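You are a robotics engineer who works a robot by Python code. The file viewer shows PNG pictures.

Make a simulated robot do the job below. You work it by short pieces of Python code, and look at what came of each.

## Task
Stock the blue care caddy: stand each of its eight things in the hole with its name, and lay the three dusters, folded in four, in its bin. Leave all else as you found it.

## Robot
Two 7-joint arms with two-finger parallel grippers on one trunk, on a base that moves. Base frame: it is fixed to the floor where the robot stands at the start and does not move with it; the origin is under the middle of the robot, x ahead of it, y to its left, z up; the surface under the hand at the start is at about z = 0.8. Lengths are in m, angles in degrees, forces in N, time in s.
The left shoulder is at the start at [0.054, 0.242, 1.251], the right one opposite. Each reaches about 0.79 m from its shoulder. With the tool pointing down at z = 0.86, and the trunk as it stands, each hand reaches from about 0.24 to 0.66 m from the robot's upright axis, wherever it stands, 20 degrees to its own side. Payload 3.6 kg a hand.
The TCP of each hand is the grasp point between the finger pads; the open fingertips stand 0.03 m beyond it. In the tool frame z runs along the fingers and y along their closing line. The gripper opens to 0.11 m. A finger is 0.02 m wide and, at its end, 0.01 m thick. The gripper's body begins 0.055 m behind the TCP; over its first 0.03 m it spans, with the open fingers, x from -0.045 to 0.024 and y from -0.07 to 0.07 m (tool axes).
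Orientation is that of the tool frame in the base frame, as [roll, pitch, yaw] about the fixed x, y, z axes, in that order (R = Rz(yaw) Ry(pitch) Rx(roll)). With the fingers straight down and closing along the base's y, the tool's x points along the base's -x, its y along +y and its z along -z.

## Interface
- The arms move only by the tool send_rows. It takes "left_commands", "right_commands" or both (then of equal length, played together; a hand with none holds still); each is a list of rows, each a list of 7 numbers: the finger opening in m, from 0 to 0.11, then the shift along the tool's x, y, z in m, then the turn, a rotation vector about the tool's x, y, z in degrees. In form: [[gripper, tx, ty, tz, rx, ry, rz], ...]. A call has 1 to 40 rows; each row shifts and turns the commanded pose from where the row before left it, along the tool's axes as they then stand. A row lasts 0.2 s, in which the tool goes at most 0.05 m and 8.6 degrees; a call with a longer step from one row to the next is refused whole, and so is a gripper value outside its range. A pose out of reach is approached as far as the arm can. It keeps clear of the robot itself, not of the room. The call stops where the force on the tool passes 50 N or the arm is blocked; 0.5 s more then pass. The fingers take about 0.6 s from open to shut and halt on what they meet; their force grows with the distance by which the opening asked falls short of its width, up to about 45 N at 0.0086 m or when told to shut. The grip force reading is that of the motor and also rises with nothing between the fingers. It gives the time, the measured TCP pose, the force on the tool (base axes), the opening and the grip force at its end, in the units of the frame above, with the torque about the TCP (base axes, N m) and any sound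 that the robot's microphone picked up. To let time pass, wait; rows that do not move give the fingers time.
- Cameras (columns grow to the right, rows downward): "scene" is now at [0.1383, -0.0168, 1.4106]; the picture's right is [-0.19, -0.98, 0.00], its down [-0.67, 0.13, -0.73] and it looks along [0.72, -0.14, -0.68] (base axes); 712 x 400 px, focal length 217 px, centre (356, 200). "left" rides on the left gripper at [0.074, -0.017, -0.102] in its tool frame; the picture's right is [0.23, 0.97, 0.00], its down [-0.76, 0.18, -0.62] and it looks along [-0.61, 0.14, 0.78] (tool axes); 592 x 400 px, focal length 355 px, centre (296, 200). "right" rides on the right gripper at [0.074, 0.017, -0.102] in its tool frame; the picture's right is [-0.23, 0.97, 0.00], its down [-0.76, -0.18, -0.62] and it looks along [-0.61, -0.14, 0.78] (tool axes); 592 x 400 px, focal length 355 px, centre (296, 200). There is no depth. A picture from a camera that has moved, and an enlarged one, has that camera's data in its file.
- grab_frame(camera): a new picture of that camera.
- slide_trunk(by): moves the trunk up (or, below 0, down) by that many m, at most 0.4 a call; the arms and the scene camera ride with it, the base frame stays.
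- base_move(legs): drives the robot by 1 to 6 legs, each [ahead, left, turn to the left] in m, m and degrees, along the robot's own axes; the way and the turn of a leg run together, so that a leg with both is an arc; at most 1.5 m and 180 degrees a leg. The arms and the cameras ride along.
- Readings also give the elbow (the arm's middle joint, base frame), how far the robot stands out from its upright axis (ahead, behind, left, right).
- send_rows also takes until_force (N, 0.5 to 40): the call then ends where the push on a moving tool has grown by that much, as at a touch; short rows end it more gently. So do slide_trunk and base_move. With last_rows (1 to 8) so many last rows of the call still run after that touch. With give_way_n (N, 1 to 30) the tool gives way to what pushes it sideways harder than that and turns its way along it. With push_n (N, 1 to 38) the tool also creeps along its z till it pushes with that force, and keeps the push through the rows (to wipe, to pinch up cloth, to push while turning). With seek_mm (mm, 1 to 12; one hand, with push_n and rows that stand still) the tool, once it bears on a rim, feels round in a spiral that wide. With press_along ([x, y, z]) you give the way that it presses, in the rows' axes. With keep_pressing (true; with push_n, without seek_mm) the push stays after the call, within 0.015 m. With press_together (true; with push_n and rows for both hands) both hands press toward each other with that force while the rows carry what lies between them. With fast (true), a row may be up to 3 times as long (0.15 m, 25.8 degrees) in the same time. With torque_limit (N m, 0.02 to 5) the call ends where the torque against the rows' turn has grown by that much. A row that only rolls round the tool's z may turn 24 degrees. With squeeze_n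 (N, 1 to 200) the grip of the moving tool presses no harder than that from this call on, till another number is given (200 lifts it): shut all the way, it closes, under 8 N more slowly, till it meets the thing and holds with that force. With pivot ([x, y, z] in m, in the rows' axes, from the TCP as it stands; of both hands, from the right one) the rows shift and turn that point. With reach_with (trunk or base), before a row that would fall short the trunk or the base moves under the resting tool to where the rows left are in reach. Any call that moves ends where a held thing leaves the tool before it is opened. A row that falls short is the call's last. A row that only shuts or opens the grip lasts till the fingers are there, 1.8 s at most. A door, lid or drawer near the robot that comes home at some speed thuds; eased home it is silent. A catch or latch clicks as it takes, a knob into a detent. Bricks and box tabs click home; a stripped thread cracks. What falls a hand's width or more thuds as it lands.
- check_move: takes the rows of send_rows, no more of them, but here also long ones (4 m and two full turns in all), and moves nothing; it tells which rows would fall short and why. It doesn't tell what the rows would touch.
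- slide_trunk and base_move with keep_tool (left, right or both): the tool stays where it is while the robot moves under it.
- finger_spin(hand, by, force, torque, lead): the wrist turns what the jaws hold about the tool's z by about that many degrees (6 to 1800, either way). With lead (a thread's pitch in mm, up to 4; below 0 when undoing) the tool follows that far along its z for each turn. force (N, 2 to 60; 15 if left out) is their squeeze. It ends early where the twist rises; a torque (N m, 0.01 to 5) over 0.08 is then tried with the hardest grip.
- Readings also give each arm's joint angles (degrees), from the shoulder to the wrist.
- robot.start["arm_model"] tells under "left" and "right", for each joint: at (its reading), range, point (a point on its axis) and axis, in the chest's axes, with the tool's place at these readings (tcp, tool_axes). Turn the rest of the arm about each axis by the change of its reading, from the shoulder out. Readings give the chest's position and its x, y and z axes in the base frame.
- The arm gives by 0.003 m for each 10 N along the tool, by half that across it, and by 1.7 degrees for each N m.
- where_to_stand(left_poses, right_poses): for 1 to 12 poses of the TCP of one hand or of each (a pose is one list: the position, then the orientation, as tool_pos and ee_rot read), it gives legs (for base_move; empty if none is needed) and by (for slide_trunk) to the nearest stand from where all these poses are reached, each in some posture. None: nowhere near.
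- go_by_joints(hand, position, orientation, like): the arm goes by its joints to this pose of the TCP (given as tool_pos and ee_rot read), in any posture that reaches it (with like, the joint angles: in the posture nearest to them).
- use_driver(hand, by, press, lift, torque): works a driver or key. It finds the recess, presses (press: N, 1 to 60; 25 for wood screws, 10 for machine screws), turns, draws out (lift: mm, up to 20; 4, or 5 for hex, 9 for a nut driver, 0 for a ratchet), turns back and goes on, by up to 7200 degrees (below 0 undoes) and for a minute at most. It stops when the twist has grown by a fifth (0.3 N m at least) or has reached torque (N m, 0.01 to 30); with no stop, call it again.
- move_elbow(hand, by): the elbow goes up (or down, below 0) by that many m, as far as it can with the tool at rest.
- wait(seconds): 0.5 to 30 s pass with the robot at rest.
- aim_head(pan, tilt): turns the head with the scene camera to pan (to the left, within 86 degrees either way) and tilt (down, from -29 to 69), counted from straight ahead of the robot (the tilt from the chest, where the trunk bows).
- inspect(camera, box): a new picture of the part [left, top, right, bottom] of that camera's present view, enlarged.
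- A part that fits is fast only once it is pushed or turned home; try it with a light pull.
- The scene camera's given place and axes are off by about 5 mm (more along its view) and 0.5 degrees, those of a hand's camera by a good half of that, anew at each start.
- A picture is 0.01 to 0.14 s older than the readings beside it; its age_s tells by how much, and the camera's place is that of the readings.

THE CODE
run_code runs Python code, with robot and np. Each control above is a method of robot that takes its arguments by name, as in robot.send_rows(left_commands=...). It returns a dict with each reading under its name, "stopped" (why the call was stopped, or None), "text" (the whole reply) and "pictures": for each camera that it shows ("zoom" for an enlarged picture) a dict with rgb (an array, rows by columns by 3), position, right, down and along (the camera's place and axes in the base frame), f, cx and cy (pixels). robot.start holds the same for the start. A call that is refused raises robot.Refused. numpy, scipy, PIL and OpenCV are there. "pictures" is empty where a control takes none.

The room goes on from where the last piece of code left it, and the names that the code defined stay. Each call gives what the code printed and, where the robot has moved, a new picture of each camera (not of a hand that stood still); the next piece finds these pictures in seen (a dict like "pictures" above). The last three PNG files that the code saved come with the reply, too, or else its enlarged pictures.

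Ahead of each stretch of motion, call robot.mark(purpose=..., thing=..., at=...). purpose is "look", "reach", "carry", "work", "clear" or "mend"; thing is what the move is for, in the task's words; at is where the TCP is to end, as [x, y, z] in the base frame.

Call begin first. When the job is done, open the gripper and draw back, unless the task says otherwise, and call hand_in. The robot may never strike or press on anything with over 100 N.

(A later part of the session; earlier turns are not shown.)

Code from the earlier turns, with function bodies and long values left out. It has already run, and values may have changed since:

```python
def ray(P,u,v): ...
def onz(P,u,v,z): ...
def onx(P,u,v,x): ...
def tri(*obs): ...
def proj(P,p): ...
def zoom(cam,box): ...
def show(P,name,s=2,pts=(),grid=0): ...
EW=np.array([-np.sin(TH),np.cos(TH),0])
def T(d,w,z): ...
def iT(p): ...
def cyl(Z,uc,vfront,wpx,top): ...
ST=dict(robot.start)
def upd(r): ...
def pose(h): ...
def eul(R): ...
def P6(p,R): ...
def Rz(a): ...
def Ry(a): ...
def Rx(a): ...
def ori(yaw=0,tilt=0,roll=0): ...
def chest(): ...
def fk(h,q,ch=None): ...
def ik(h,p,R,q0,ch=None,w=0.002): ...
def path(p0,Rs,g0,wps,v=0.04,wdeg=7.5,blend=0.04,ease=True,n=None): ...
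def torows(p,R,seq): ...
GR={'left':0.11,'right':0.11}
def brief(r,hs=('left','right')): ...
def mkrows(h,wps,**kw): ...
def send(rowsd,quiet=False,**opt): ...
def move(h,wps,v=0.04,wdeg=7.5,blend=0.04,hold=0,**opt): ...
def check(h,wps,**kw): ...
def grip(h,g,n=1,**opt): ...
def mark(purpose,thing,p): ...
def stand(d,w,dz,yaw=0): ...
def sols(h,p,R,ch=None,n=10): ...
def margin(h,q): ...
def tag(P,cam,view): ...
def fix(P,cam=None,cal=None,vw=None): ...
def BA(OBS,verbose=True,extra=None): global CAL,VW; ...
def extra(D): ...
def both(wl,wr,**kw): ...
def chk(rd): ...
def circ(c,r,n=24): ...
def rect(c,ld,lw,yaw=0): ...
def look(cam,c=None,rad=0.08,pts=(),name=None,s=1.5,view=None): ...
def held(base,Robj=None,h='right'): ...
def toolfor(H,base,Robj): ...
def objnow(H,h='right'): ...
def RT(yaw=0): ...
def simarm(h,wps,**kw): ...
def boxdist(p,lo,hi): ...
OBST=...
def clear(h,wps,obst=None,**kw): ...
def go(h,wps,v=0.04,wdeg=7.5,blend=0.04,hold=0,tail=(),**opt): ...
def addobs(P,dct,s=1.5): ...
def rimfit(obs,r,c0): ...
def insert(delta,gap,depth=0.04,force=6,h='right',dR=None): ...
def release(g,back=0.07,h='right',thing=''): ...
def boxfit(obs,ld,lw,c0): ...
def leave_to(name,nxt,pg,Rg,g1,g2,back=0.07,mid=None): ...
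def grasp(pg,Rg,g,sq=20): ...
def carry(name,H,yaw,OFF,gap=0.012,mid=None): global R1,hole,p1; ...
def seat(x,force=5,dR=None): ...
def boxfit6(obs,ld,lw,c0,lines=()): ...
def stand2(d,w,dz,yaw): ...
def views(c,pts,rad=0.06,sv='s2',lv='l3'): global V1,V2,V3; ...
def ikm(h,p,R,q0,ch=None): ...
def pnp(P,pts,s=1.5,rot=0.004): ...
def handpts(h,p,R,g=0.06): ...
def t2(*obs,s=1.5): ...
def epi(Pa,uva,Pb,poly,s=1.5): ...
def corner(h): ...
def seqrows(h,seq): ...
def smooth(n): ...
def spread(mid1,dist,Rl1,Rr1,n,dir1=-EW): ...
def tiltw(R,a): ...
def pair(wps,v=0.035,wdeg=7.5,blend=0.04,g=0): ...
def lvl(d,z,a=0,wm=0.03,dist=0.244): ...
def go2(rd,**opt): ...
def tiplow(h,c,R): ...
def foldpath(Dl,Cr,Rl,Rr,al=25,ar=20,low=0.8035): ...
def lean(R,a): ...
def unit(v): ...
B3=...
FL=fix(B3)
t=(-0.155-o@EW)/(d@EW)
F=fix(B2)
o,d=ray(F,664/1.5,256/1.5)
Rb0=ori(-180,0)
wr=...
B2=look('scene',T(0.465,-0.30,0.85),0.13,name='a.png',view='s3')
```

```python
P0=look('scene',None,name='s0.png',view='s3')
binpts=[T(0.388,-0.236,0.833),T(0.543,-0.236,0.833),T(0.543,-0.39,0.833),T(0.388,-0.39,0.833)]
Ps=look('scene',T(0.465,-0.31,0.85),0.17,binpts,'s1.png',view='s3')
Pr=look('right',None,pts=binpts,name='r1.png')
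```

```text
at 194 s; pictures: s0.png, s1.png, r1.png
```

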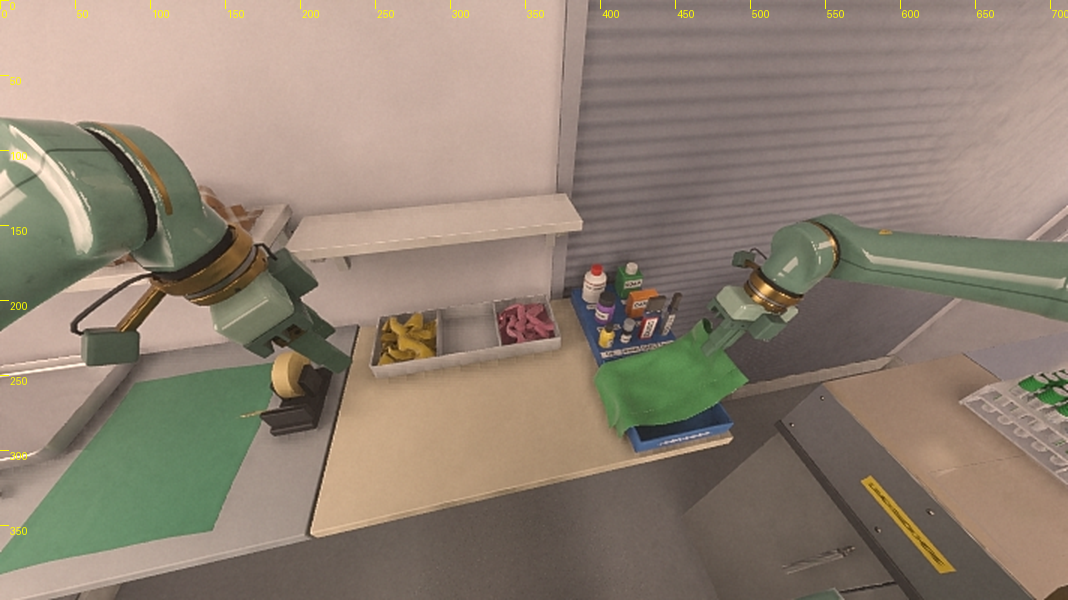

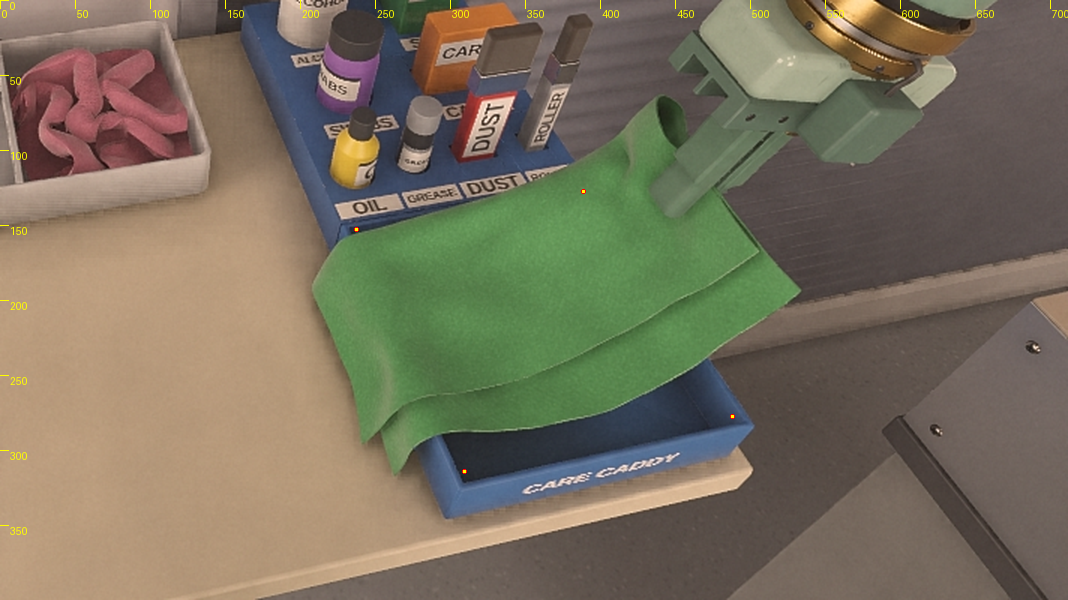

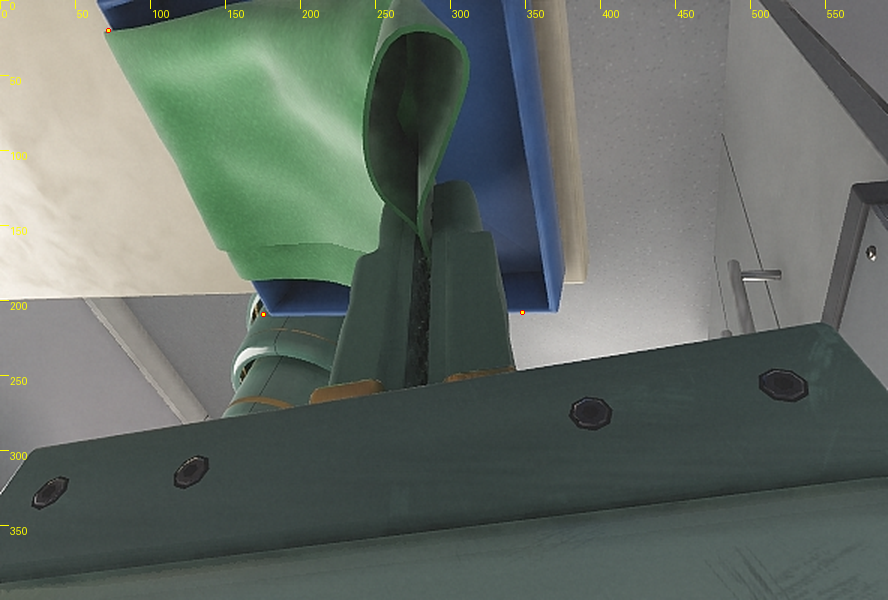

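```python
print(OBST.keys())
R=lean(tiltw(ori(-180,0),2),24);p=T(0.476,-0.432,0.918)
clear('right',[(p,R,0)])
mark('carry','green duster',p)
r=go('right',[(p,R,0)],v=0.015,wdeg=4)
Ps=look('scene',T(0.465,-0.31,0.85),0.17,binpts,'s1.png',view='s3')
Pr=look('right',None,pts=binpts,name='r1.png')
```

```text
dict_keys(['shelf', 'tshelf', 'wall', 'tray', 'items', 'front', 'table', 'brush'])
3 rows {'shelf': (0.239, 'row', 0, 'pt', 6), 'tshelf': (0.663, 'row', 0, 'pt', 6), 'wall': (0.279, 'row', 0, 'pt', 15), 'tray': (0.248, 'row', 0, 'pt', 18), 'items': (0.132, 'row', 0, 'pt', 15), 'front': (0.089, 'row', 0, 'pt', 18), 'table': (0.089, 'row', 2, 'pt', 17), 'brush': (0.093, 'row', 0, 'pt', 18)} ikerr 0.0 minmargin 26 end q [ 103.   78. -116.   92.  -85.   75.  -18.]
t 194.8 stopped None
right T [ 0.4762 -0.432   0.9179] rot [-155.9, -1.7, -7.9] F [0.1, 0.2, -0.3] w 0.0026 gf 44.7 q [108.7, 77.4, -123.2, 91.7, -82.4, 73.3, -18.2] el [ 0.2035 -0.5412  1.201 ]
["right joints allow a turn about the tool's z of: [190.0, -150.0]"]
at 195 s; pictures: scene, right, s1.png, r1.png
```

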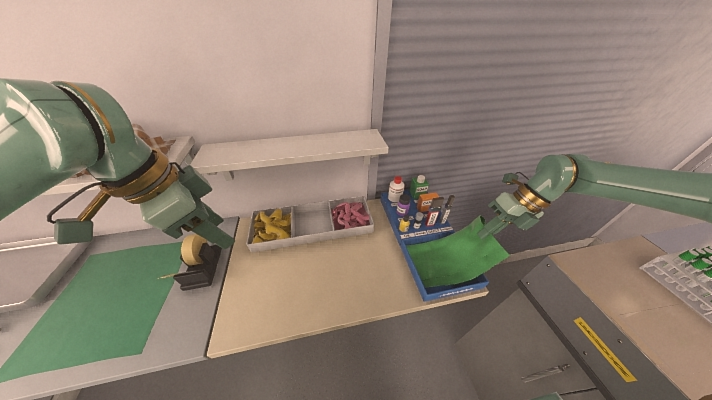

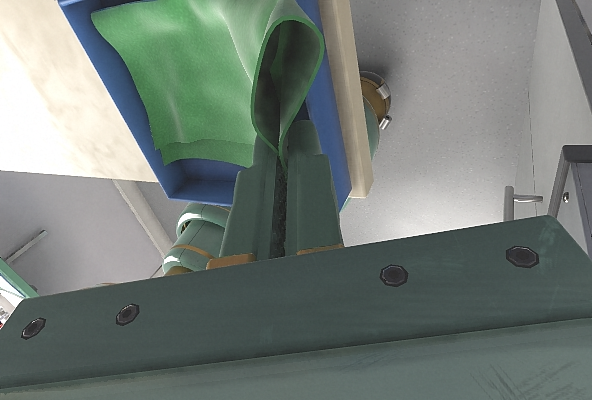

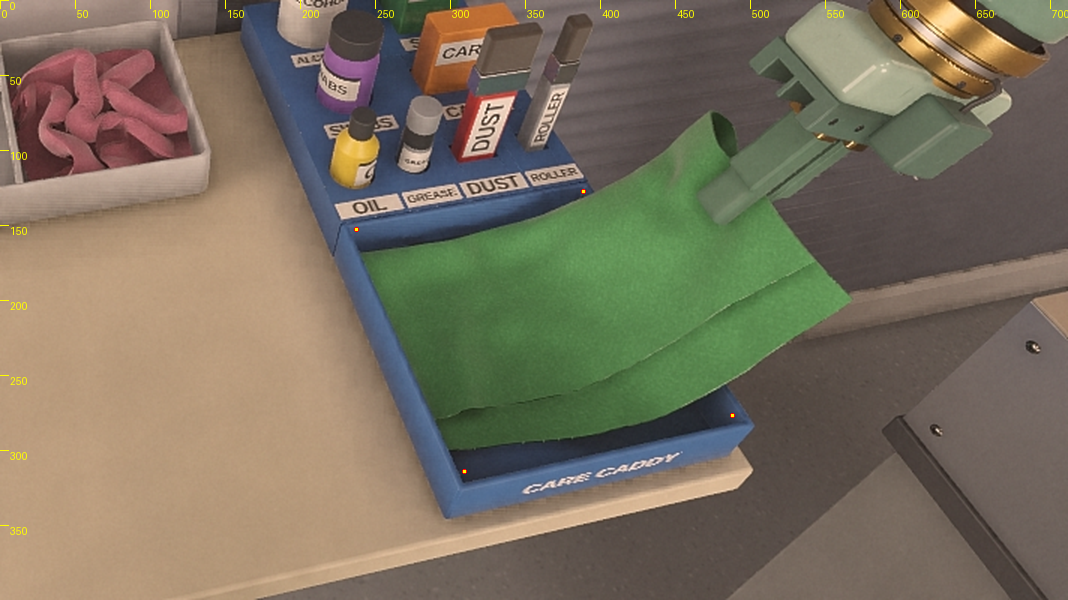

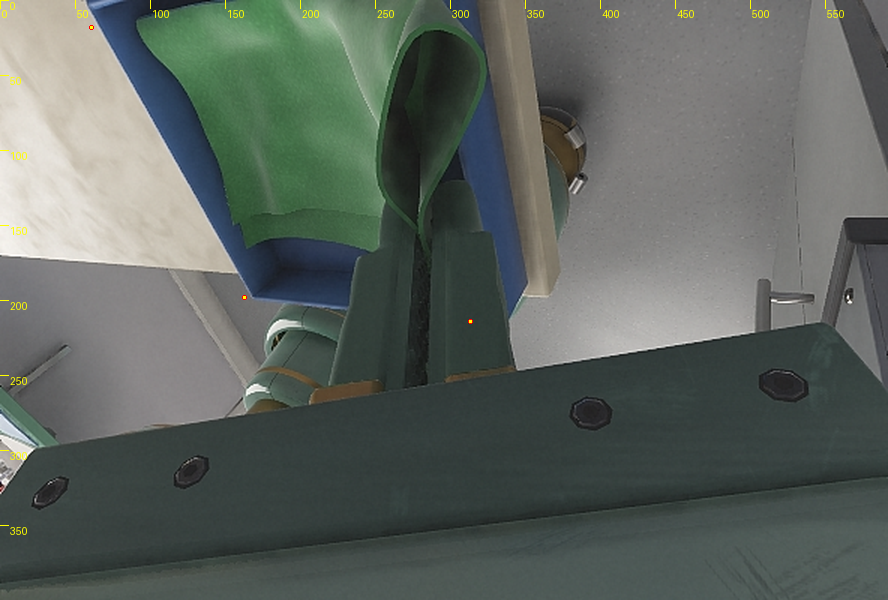

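```python
Pr2=look('right',T(0.465,-0.26,0.81),0.09,binpts,'r2.png')
F=fix(Pr)
for uv in [(137,24),(232,222),(247,247),(180,80),(215,160)]:
    print(uv,[iT(onz(F,uv[0]/1.5,uv[1]/1.5,z)).round(3) for z in (0.803,0.82)])
Fs=fix(Ps)
for uv in [(360,252),(436,418),(452,449),(560,438)]:
    print(uv,[iT(onz(Fs,uv[0]/1.5,uv[1]/1.5,z)).round(3) for z in (0.803,0.82)])
Pl=look('left',None,pts=binpts,name='l1.png')
```

```text
(137, 24) [array([ 0.538, -0.226,  0.803]), array([ 0.539, -0.249,  0.82 ])]
(232, 222) [array([ 0.424, -0.219,  0.803]), array([ 0.434, -0.242,  0.82 ])]
(247, 247) [array([ 0.405, -0.221,  0.803]), array([ 0.417, -0.244,  0.82 ])]
(180, 80) [array([ 0.51 , -0.237,  0.803]), array([ 0.513, -0.258,  0.82 ])]
(215, 160) [array([ 0.465, -0.232,  0.803]), array([ 0.472, -0.254,  0.82 ])]
(360, 252) [array([ 0.546, -0.244,  0.803]), array([ 0.535, -0.237,  0.82 ])]
(436, 418) [array([ 0.431, -0.246,  0.803]), array([ 0.423, -0.239,  0.82 ])]
(452, 449) [array([ 0.412, -0.247,  0.803]), array([ 0.405, -0.24 ,  0.82 ])]
(560, 438) [array([ 0.406, -0.309,  0.803]), array([ 0.4 , -0.3 ,  0.82])]
at 195 s; pictures: r2.png, l1.png
```

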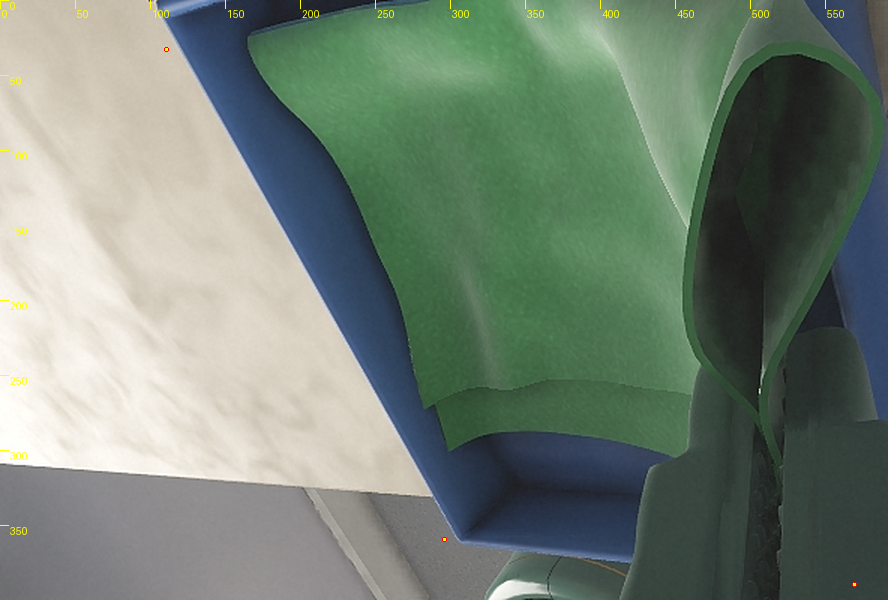

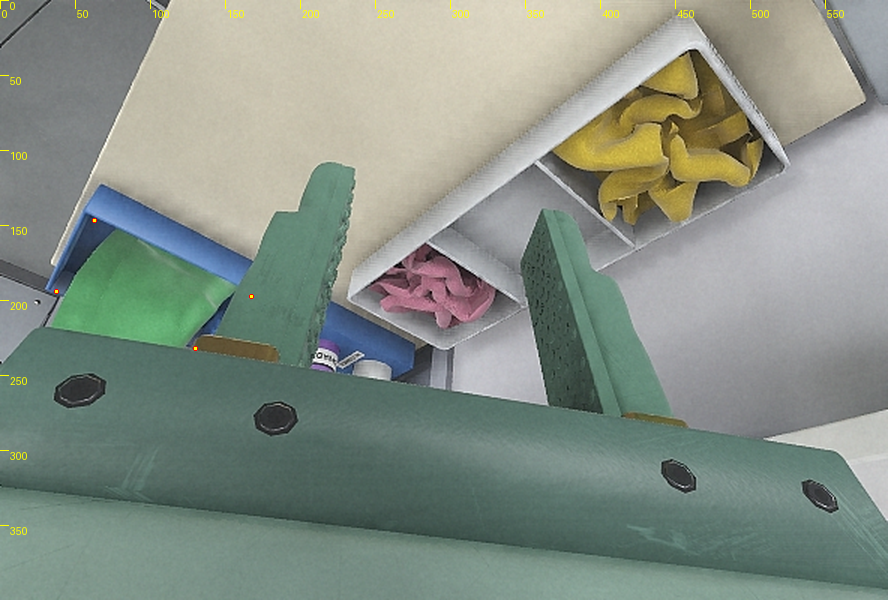

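```python
p,R=pose('right')
def onplane(F,u,v,p0,n):
    o,d=ray(F,u,v);return o+d*((p0-o)@n)/(d@n)
x=onplane(F,428/1.5,26/1.5,p+0.004*R[:,2],R[:,2]);print('spine',iT(x),R.T@(x-p))
x=onplane(F,378/1.5,160/1.5,p+0.004*R[:,2],R[:,2]);print('side',iT(x),R.T@(x-p))
for uv in [(850,298),(815,262),(718,113)]:
    x=onplane(Fs,uv[0]/1.5,uv[1]/1.5,p+0.004*R[:,2],R[:,2]);print(uv,iT(x),R.T@(x-p))
    x=onplane(Fs,uv[0]/1.5,uv[1]/1.5,p,R[:,1]);print('   ',iT(x),R.T@(x-p))
# bin inner corners from scene
for uv in [(345,232),(461,483),(740,421),(585,188)]:
    print(uv,iT(onz(Fs,uv[0]/1.5,uv[1]/1.5,0.833)).round(3))
```

```text
spine [ 0.5327 -0.4445  0.91  ] [0.05642833 0.01457428 0.004     ]
side [ 0.5097 -0.4287  0.9162] [ 0.03339717 -0.00237905  0.004     ]
(850, 298) [ 0.4031 -0.4306  0.9115] [-0.07329454  0.00152871  0.004     ]
    [ 0.4025 -0.4295  0.9127] [-7.38451255e-02  3.42861537e-17  3.32977484e-03]
(815, 262) [ 0.4236 -0.4248  0.9148] [-0.0527315  -0.00518865  0.004     ]
    [ 0.4258 -0.4286  0.9106] [-5.06461594e-02  4.57181034e-17  6.30258557e-03]
(718, 113) [ 0.5295 -0.4434  0.9104] [0.05319012 0.01333933 0.004     ]
    [ 0.5216 -0.4334  0.9208] [ 4.55210411e-02  1.09797873e-17 -1.72694362e-03]
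(345, 232) [ 0.542 -0.228  0.833]
(461, 483) [ 0.383 -0.232  0.833]
(740, 421) [ 0.385 -0.392  0.833]
(585, 188) [ 0.545 -0.392  0.833]
at 195 s; pictures: none, as the robot has not moved
```

```python
def tipw(d,w,z,a,t=2):
    R=lean(tiltw(ori(-180,0),t),a);return (T(d,w,z)-0.03*R[:,2],R,0)
W=[tipw(0.477,-0.372,0.899,8),tipw(0.477,-0.318,0.888,-10),tipw(0.477,-0.280,0.855,-18),tipw(0.477,-0.266,0.820,-18)]
clear('right',W,v=0.02)
mark('work','green duster',W[-1][0])
r=go('right',W,v=0.02,wdeg=6)
Ps=look('scene',T(0.465,-0.31,0.85),0.17,binpts,'s1.png',view='s3')
Pr=look('right',None,pts=binpts,name='r1.png')
```

```text
12 rows {'shelf': (0.114, 'row', 8, 'pt', 15), 'tshelf': (0.455, 'row', 11, 'pt', 20), 'wall': (0.188, 'row', 11, 'pt', 15), 'tray': (0.126, 'row', 11, 'pt', 6), 'items': (0.07, 'row', 11, 'pt', 15), 'front': (0.059, 'row', 11, 'pt', 15), 'table': (0.014, 'row', 11, 'pt', 16), 'brush': (0.064, 'row', 7, 'pt', 15)} ikerr 0.0 minmargin 26 end q [  96.   40. -120.  108. -138.   92.   47.]
t 197.7 stopped None
right T [ 0.4756 -0.256   0.8487] rot [162.0, -2.0, -6.1] F [0.1, 0.3, -0.3] w 0.0026 gf 45.4 q [101.0, 37.5, -127.6, 108.7, -132.6, 86.0, 51.1] el [ 0.3723 -0.4137  1.1971]
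["right joints allow a turn about the tool's z of: [140.0, -230.0]"]
at 198 s; pictures: scene, right, s1.png, r1.png
```

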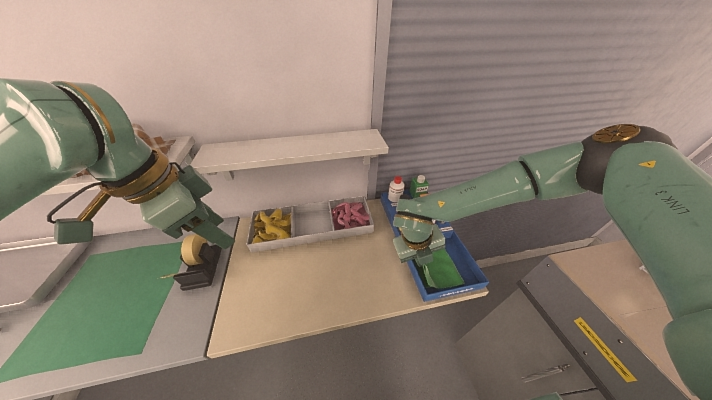

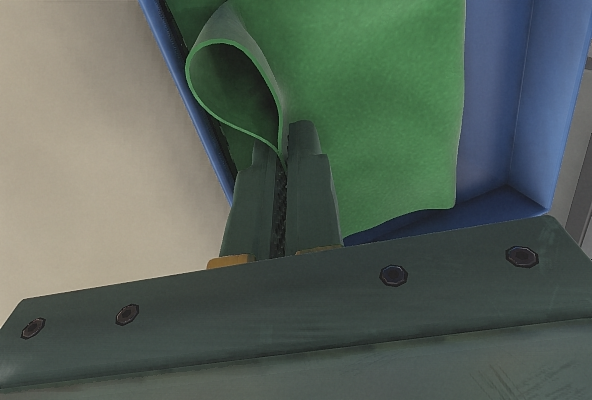

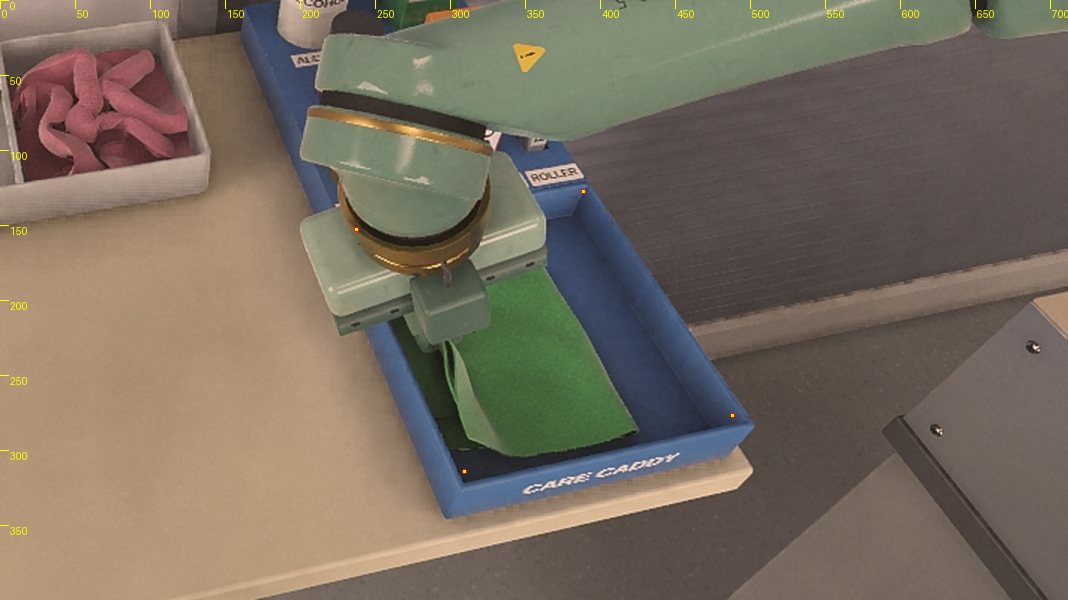

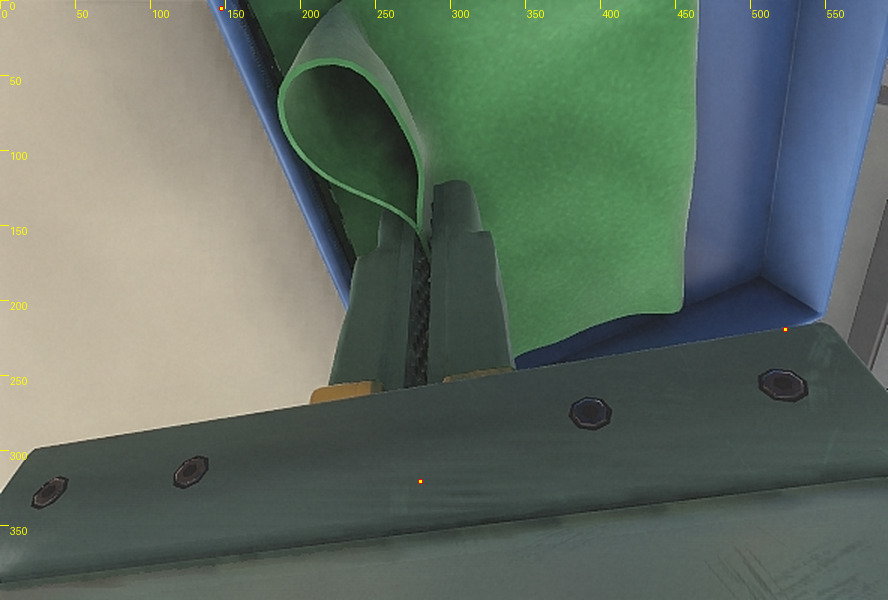

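```python
p,R=pose('right')
e=T(0.465,-0.215,0.975)
mark('clear','green duster',e)
grip('right',0.014,quiet=True)
W=[(p-0.045*R[:,2],R,0.014),(e,lean(ori(-170,0),-12),0.03)]
r=go('right',W,v=0.03,wdeg=6)
Ps=look('scene',T(0.465,-0.31,0.85),0.17,binpts,'s1.png',view='s3')
Pr=look('right',None,pts=binpts,name='r1.png')
```

```text
t 200.4 stopped None
right T [ 0.4648 -0.2153  0.9751] rot [168.4, 2.2, 2.8] F [0.0, 0.2, -0.3] w 0.0304 gf 0.1 q [116.1, 40.1, -119.6, 117.5, -117.3, 95.2, 34.8] el [ 0.3562 -0.4237  1.266 ]
["right joints allow a turn about the tool's z of: [170.0, -210.0]"]
at 200 s; pictures: scene, right, s1.png, r1.png
```

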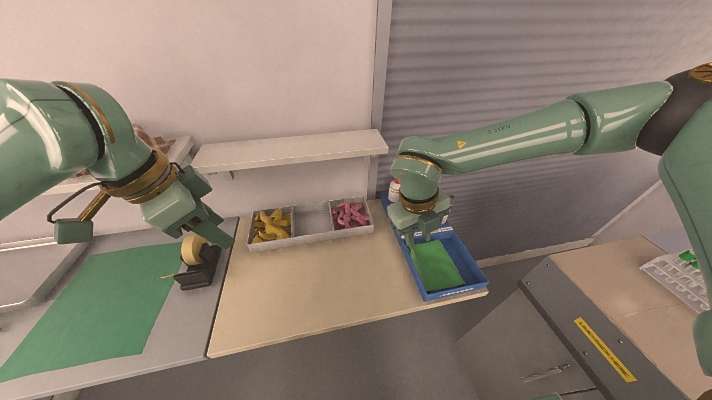

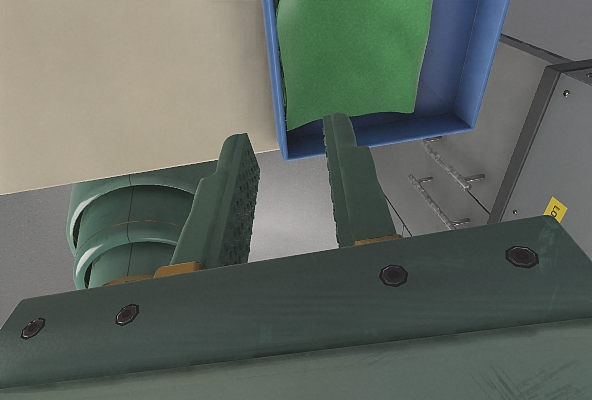

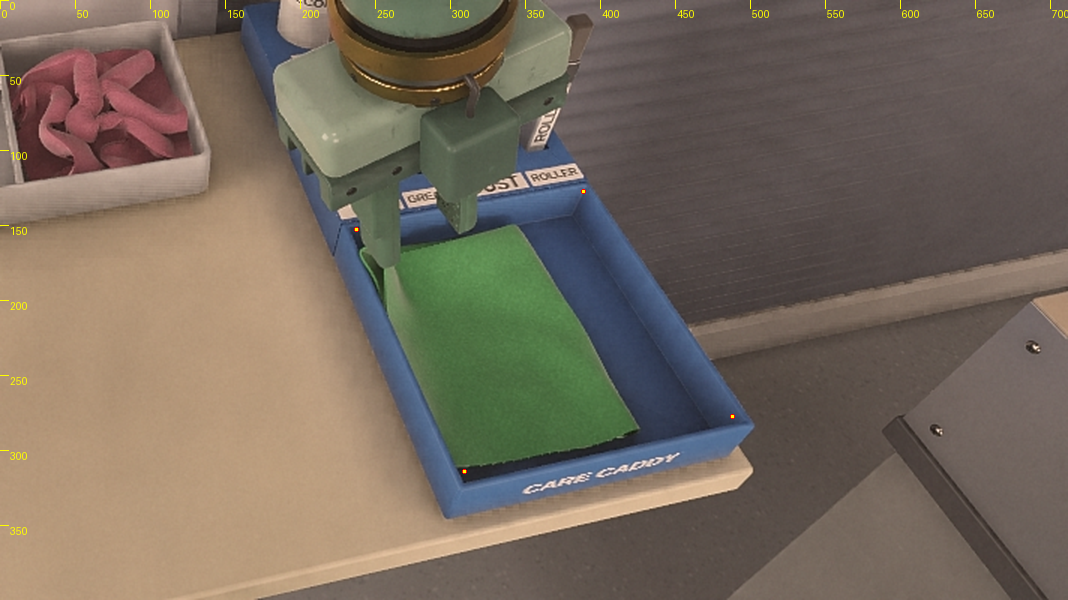

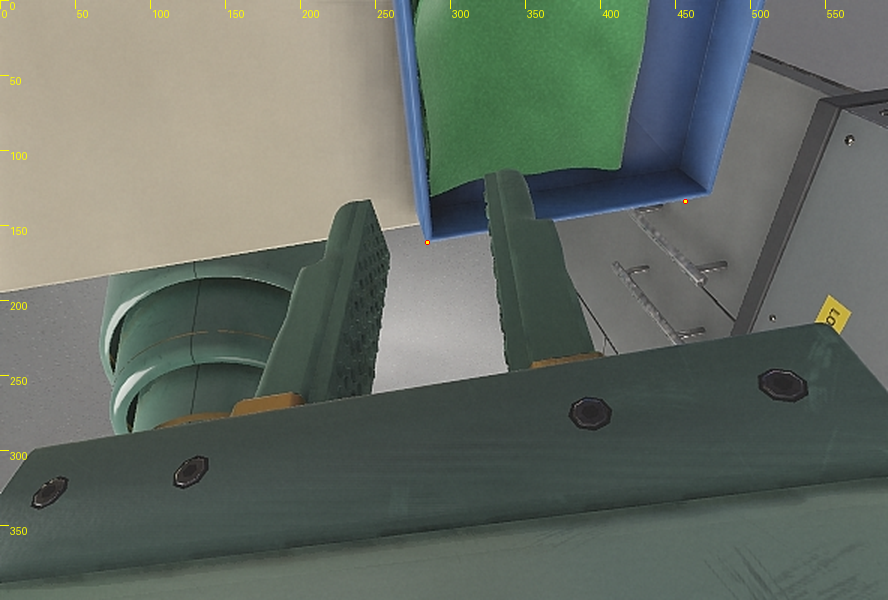

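```python
Ps=look('scene',T(0.465,-0.29,0.82),0.10,[],'s1.png',view='s3')
Psy=look('scene',T(0.69,0.155,0.82),0.085,[],'s2.png',view='s3')
Ply=look('left',T(0.69,0.155,0.82),0.085,[],'l2.png')
```

```text
at 200 s; pictures: s1.png, s2.png, l2.png
```

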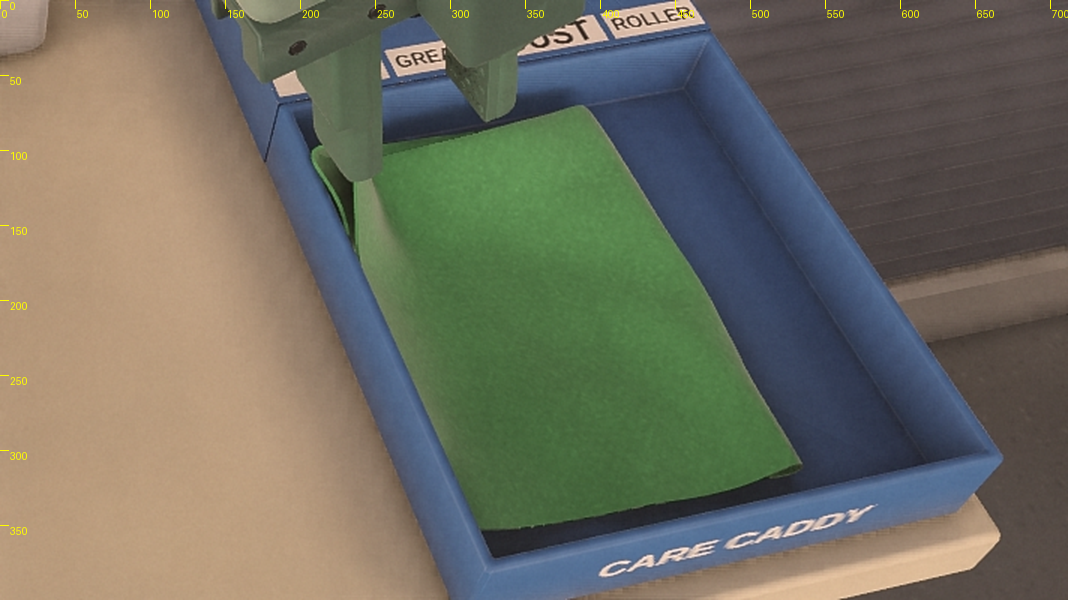

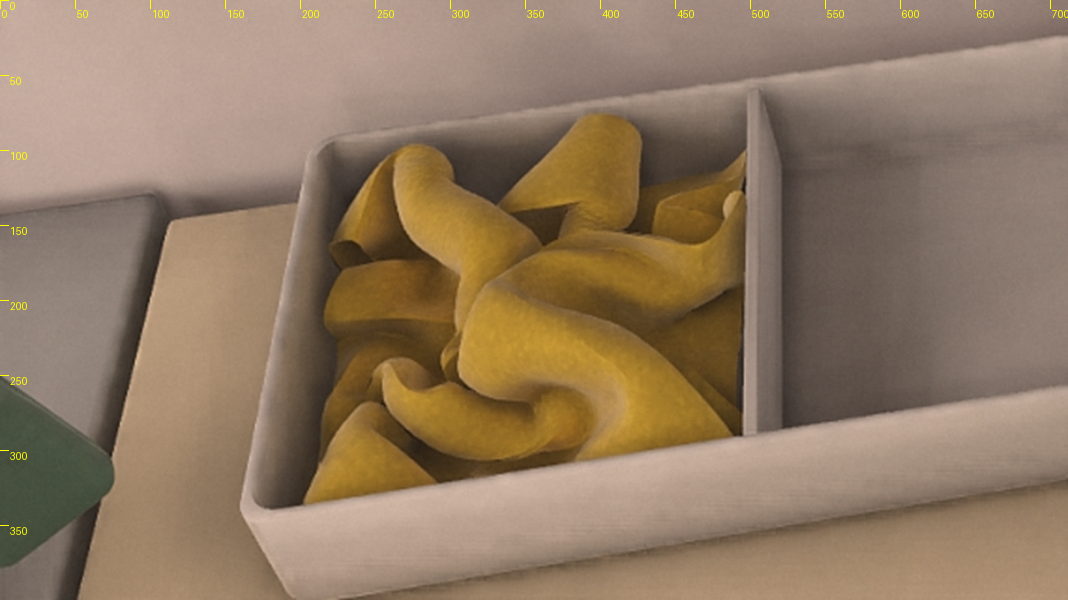

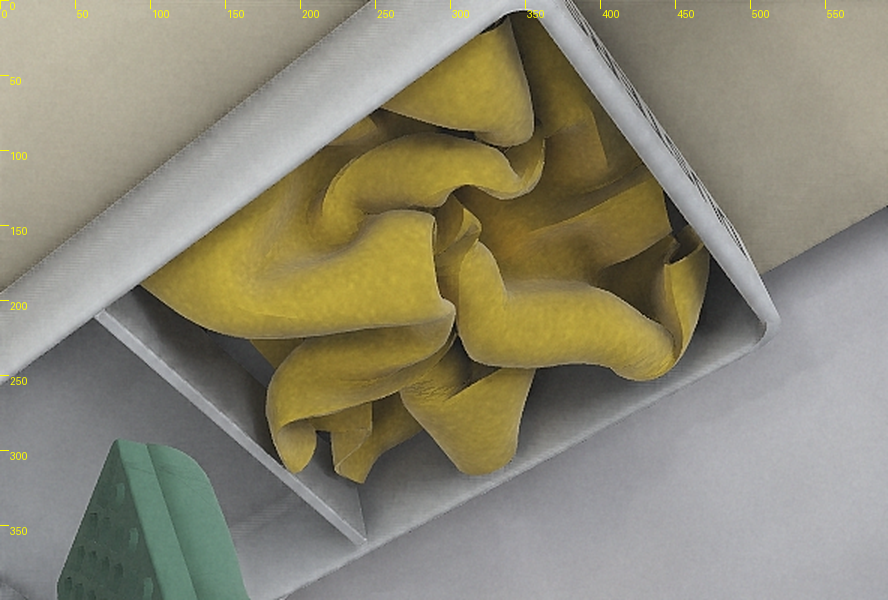

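```python
for nm,a,b in [('nearflap apex',(372,404),(520,138)),('far flap top',(603,120),(490,466)),('far flap edge0',(568,206),(451,398)),('farleft top',(418,148),(648,374)),('farleft loop',(345,244),(690,252)),('big ridge end',(470,350),(430,235)),('near curl',(392,362),(527,185)),('right tip',(733,195),(297,466))]:
    print(nm,end=' ');t2((Psy,*a),(Ply,*b))
Fl=fix(Ply);Fy=fix(Psy)
for uv in [(100,317),(364,543),(765,325),(520,8)]:
    print(uv,iT(onz(Fl,uv[0]/1.5,uv[1]/1.5,0.835)).round(3))
epi(Ply,(430,120),Psy,[(385,435),(436,482)])
epi(Ply,(400,112),Psy,[(385,435),(436,482)])
epi(Ply,(518,70),Psy,[(360,408),(330,445),(305,500)])
epi(Ply,(250,300),Psy,[(560,330),(650,370),(720,430)])
Pz=look('left',T(0.645,0.19,0.825),0.04,[],'l3.png')
Pz2=look('scene',T(0.69,-0.10,0.82),0.085,[],'s2.png',view='s3')
```

```text
nearflap apex [0.657  0.1947 0.8223] [0.0009, 0.0009]
far flap top [0.7465 0.1363 0.8324] [0.0004, 0.0004]
far flap edge0 [0.7096 0.1432 0.8359] [0.0, 0.0]
farleft top [0.7376 0.1866 0.8389] [0.0009, 0.0009]
farleft loop [0.72   0.2098 0.8221] [0.0003, 0.0003]
big ridge end [0.66   0.1664 0.8333] [0.002, 0.002]
near curl [0.6685 0.1899 0.8253] [0.0009, 0.0009]
right tip [0.7028 0.0965 0.8368] [0.0009, 0.0009]
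(100, 317) [0.617 0.09  0.835]
(364, 543) [0.747 0.092 0.835]
(765, 325) [0.745 0.215 0.835]
(520, 8) [0.616 0.213 0.835]
[0.6365 0.1815 0.8209] 0.0001 [415. 463.]
[0.6319 0.1767 0.8171] 0.0002 [436. 482.]
[0.6359 0.2039 0.8262] 0.0001 [321. 466.]
[0.6513 0.117  0.8209] 0.0001 [664. 382.]
at 200 s; pictures: l3.png, s2.png
```

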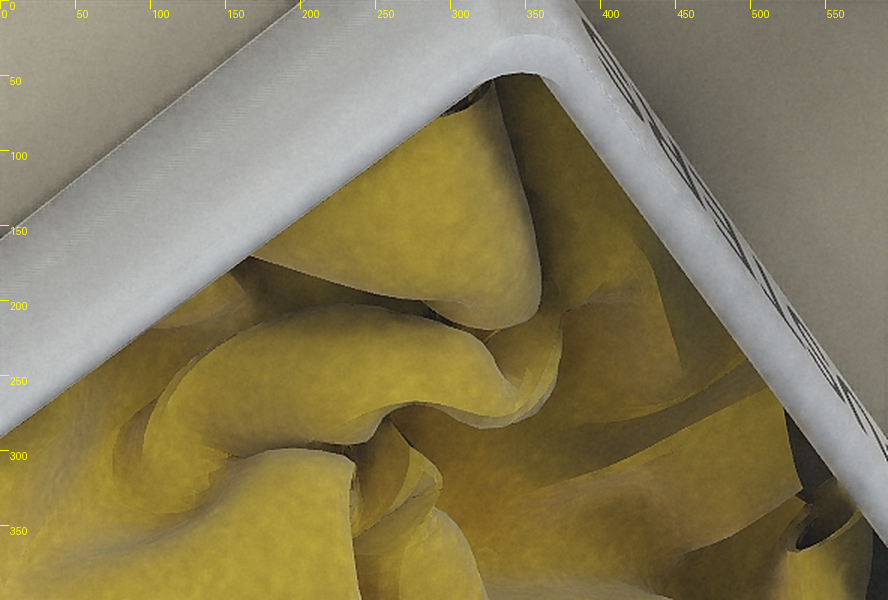

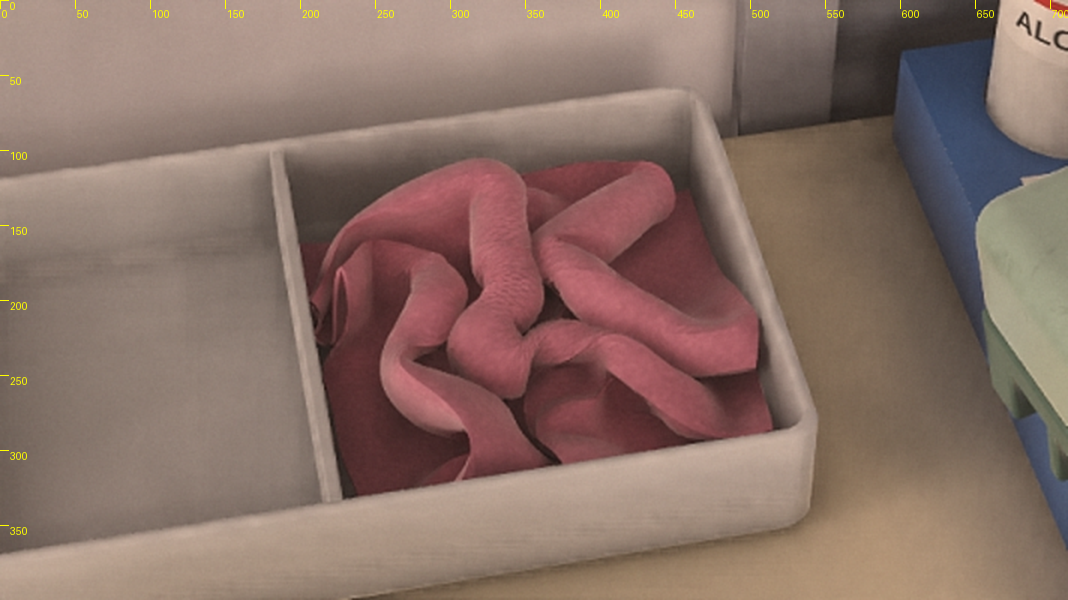

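```python
print(OBST)
Rg=lean(tiltw(ori(-180,0),18),24)
pg=T(0.632,0.175,0.84)
pre=pg-0.065*Rg[:,2]
print(iT(pre))
W=[(T(0.53,-0.02,0.965),lean(tiltw(ori(-176,0),10),10),0.03),(pre,Rg,0.03)]
clear('right',W+[(pg,Rg,0.03)])
print(check('right',W+[(pg,Rg,0.03)]))
```

```text
{'shelf': (array([ 0.661, -0.197,  1.058]), array([0.78 , 0.268, 1.078])), 'tshelf': (array([0.61 , 0.284, 1.08 ]), array([0.78, 1.  , 1.15])), 'wall': (array([ 0.765, -0.24 ,  0.7  ]), array([0.9, 1. , 2. ])), 'tray': (array([ 0.618, -0.17 ,  0.79 ]), array([0.76 , 0.225, 0.845])), 'items': (array([ 0.635, -0.39 ,  0.79 ]), array([ 0.755, -0.24 ,  0.92 ])), 'front': (array([ 0.573, -0.352,  0.79 ]), array([ 0.602, -0.236,  0.886])), 'table': (array([ 0.37, -0.41,  0.5 ]), array([0.77  , 1.    , 0.7975])), 'brush': (array([ 0.58 , -0.352,  0.79 ]), array([ 0.595, -0.32 ,  0.945]))}
[0.6119 0.1499 0.8965]
13 rows {'shelf': (0.011, 'row', 8, 'pt', 15), 'tshelf': (0.144, 'row', 10, 'pt', 7), 'wall': (0.067, 'row', 12, 'pt', 15), 'tray': (0.0, 'row', 11, 'pt', 16), 'items': (0.15, 'row', 1, 'pt', 19), 'front': (0.108, 'row', 0, 'pt', 19), 'table': (0.003, 'row', 12, 'pt', 17), 'brush': (0.136, 'row', 0, 'pt', 19)} ikerr 0.0077 minmargin 0 end q [  75.  -23.  -90.   24. -119.   51.   39.]
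right hand would fall short: row 13 (row 13: joint 2 at its end (1 is at the shoulder); short by 0.012 m and 0.0 degrees; the last pose is in reach with the trunk moved by -0.1 m; with reach_with the robot looks for a place from which the rows are in reach)
None
at 200 s; pictures: scene
```

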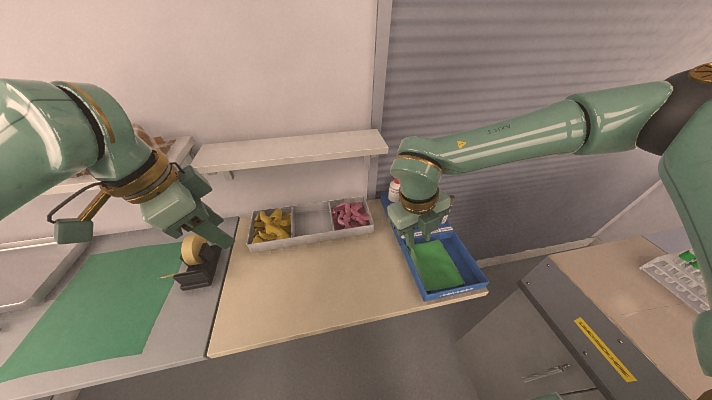

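```python
print(ST['left'] if 'left' in ST else ST.keys())
for ln in (24,15):
  for tl in (18,24):
    Rg=lean(tiltw(ori(-180,0),tl),ln)
    pg=T(0.632,0.175,0.84)
    pre=pg-0.055*Rg[:,2]
    W=[(T(0.53,0.16,0.97),lean(tiltw(ori(-140,0),14),10),0.03),(pre,Rg,0.03)]
    clear('left',W+[(pg,Rg,0.03)])
    chk({'left':mkrows('left',W+[(pg,Rg,0.03)])})
```

```text
dict_keys(['stopped', 'text', 'clock', 'left_tool_pos', 'left_ee_rot', 'left_wrist_force', 'left_ft_torque', 'left_gripper_width', 'left_grip_force', 'left_joint angles', 'left_elbow', 'right_tool_pos', 'right_ee_rot', 'right_wrist_force', 'right_ft_torque', 'right_gripper_width', 'right_grip_force', 'right_joint angles', 'right_elbow', 'trunk travel left (down, up)', 'robot x, y, heading', 'stands out', 'chest position', 'chest axes', 'head pan, tilt', 'pictures', 'arm_model', "left joints allow a turn about the tool's z of", "right joints allow a turn about the tool's z of", 'stopped in row 9 (right hand)', 'left_mean force', 'right_mean force', 'stopped in row 8 (right hand)', 'stopped in row 3 (left hand)'])
20 rows {'shelf': (0.007, 'row', 16, 'pt', 15), 'tshelf': (0.074, 'row', 10, 'pt', 15), 'wall': (0.067, 'row', 19, 'pt', 15), 'tray': (0.0, 'row', 18, 'pt', 16), 'items': (0.306, 'row', 18, 'pt', 20), 'front': (0.307, 'row', 17, 'pt', 11), 'table': (0.003, 'row', 19, 'pt', 17), 'brush': (0.367, 'row', 17, 'pt', 20)} ikerr 0.0 minmargin 23 end q [ 80.  19. -99.  72.  80. -99. -90.]
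every row is in reach
21 rows {'shelf': (0.017, 'row', 17, 'pt', 15), 'tshelf': (0.074, 'row', 11, 'pt', 15), 'wall': (0.081, 'row', 20, 'pt', 15), 'tray': (0.0, 'row', 19, 'pt', 16), 'items': (0.31, 'row', 18, 'pt', 11), 'front': (0.307, 'row', 18, 'pt', 11), 'table': (0.004, 'row', 20, 'pt', 17), 'brush': (0.371, 'row', 18, 'pt', 20)} ikerr 0.0 minmargin 23 end q [  81.   21. -103.   78.   74.  -96.  -86.]
every row is in reach
20 rows {'shelf': (0.004, 'row', 16, 'pt', 15), 'tshelf': (0.073, 'row', 12, 'pt', 15), 'wall': (0.067, 'row', 19, 'pt', 15), 'tray': (0.0, 'row', 18, 'pt', 16), 'items': (0.325, 'row', 17, 'pt', 11), 'front': (0.326, 'row', 15, 'pt', 4), 'table': (0.006, 'row', 19, 'pt', 17), 'brush': (0.399, 'row', 14, 'pt', 5)} ikerr 0.0 minmargin 23 end q [ 79.  23. -95.  76.  79. -92. -93.]
every row is in reach
20 rows {'shelf': (0.016, 'row', 16, 'pt', 15), 'tshelf': (0.074, 'row', 11, 'pt', 15), 'wall': (0.081, 'row', 19, 'pt', 15), 'tray': (0.0, 'row', 18, 'pt', 16), 'items': (0.327, 'row', 17, 'pt', 11), 'front': (0.326, 'row', 17, 'pt', 11), 'table': (0.006, 'row', 19, 'pt', 17), 'brush': (0.4, 'row', 14, 'pt', 5)} ikerr 0.0 minmargin 23 end q [ 79.  25. -98.  81.  72. -88. -89.]
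every row is in reach
at 200 s; pictures: scene
```

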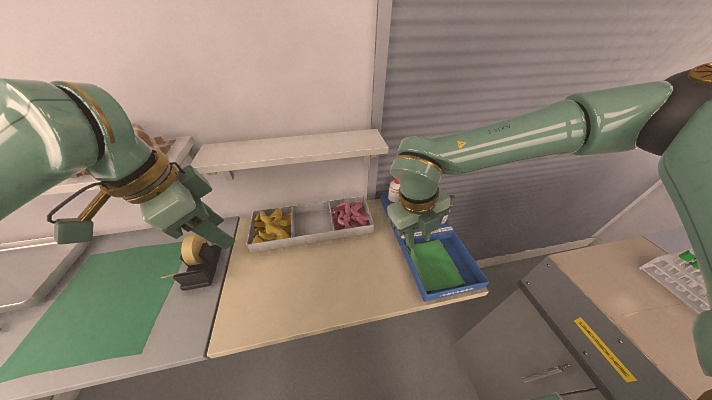

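```python
Rg=lean(tiltw(ori(-180,0),24),22)
pg=T(0.630,0.175,0.84)
pre=pg-0.045*Rg[:,2]
W=[(T(0.525,0.155,0.95),lean(tiltw(ori(-145,0),18),12),0.032),(pre,Rg,0.03)]
clear('left',W)
mark('reach','yellow duster',pre)
r=go('left',W,v=0.04,wdeg=8)
Pl1=look('left',None,name='l1.png')
Pl2=look('left',T(0.645,0.185,0.82),0.05,[],'l2.png')
```

```text
19 rows {'shelf': (0.025, 'row', 17, 'pt', 15), 'tshelf': (0.087, 'row', 10, 'pt', 15), 'wall': (0.101, 'row', 18, 'pt', 15), 'tray': (0.002, 'row', 18, 'pt', 19), 'items': (0.314, 'row', 18, 'pt', 11), 'front': (0.311, 'row', 18, 'pt', 11), 'table': (0.042, 'row', 18, 'pt', 17), 'brush': (0.378, 'row', 18, 'pt', 20)} ikerr 0.0 minmargin 22 end q [  84.   23. -100.   87.   79. -103.  -80.]
t 204.6 stopped None
left T [0.6125 0.1596 0.8792] rot [-156.3, -22.4, -16.3] F [-0.4, 0.3, 0.2] w 0.031 gf 0.1 q [63.6, 21.9, -70.7, 87.6, 67.8, -120.8, -86.6] el [0.3675 0.3311 1.04  ]
["left joints allow a turn about the tool's z of: [90.0, -270.0]"]
at 205 s; pictures: scene, left, l1.png, l2.png
```

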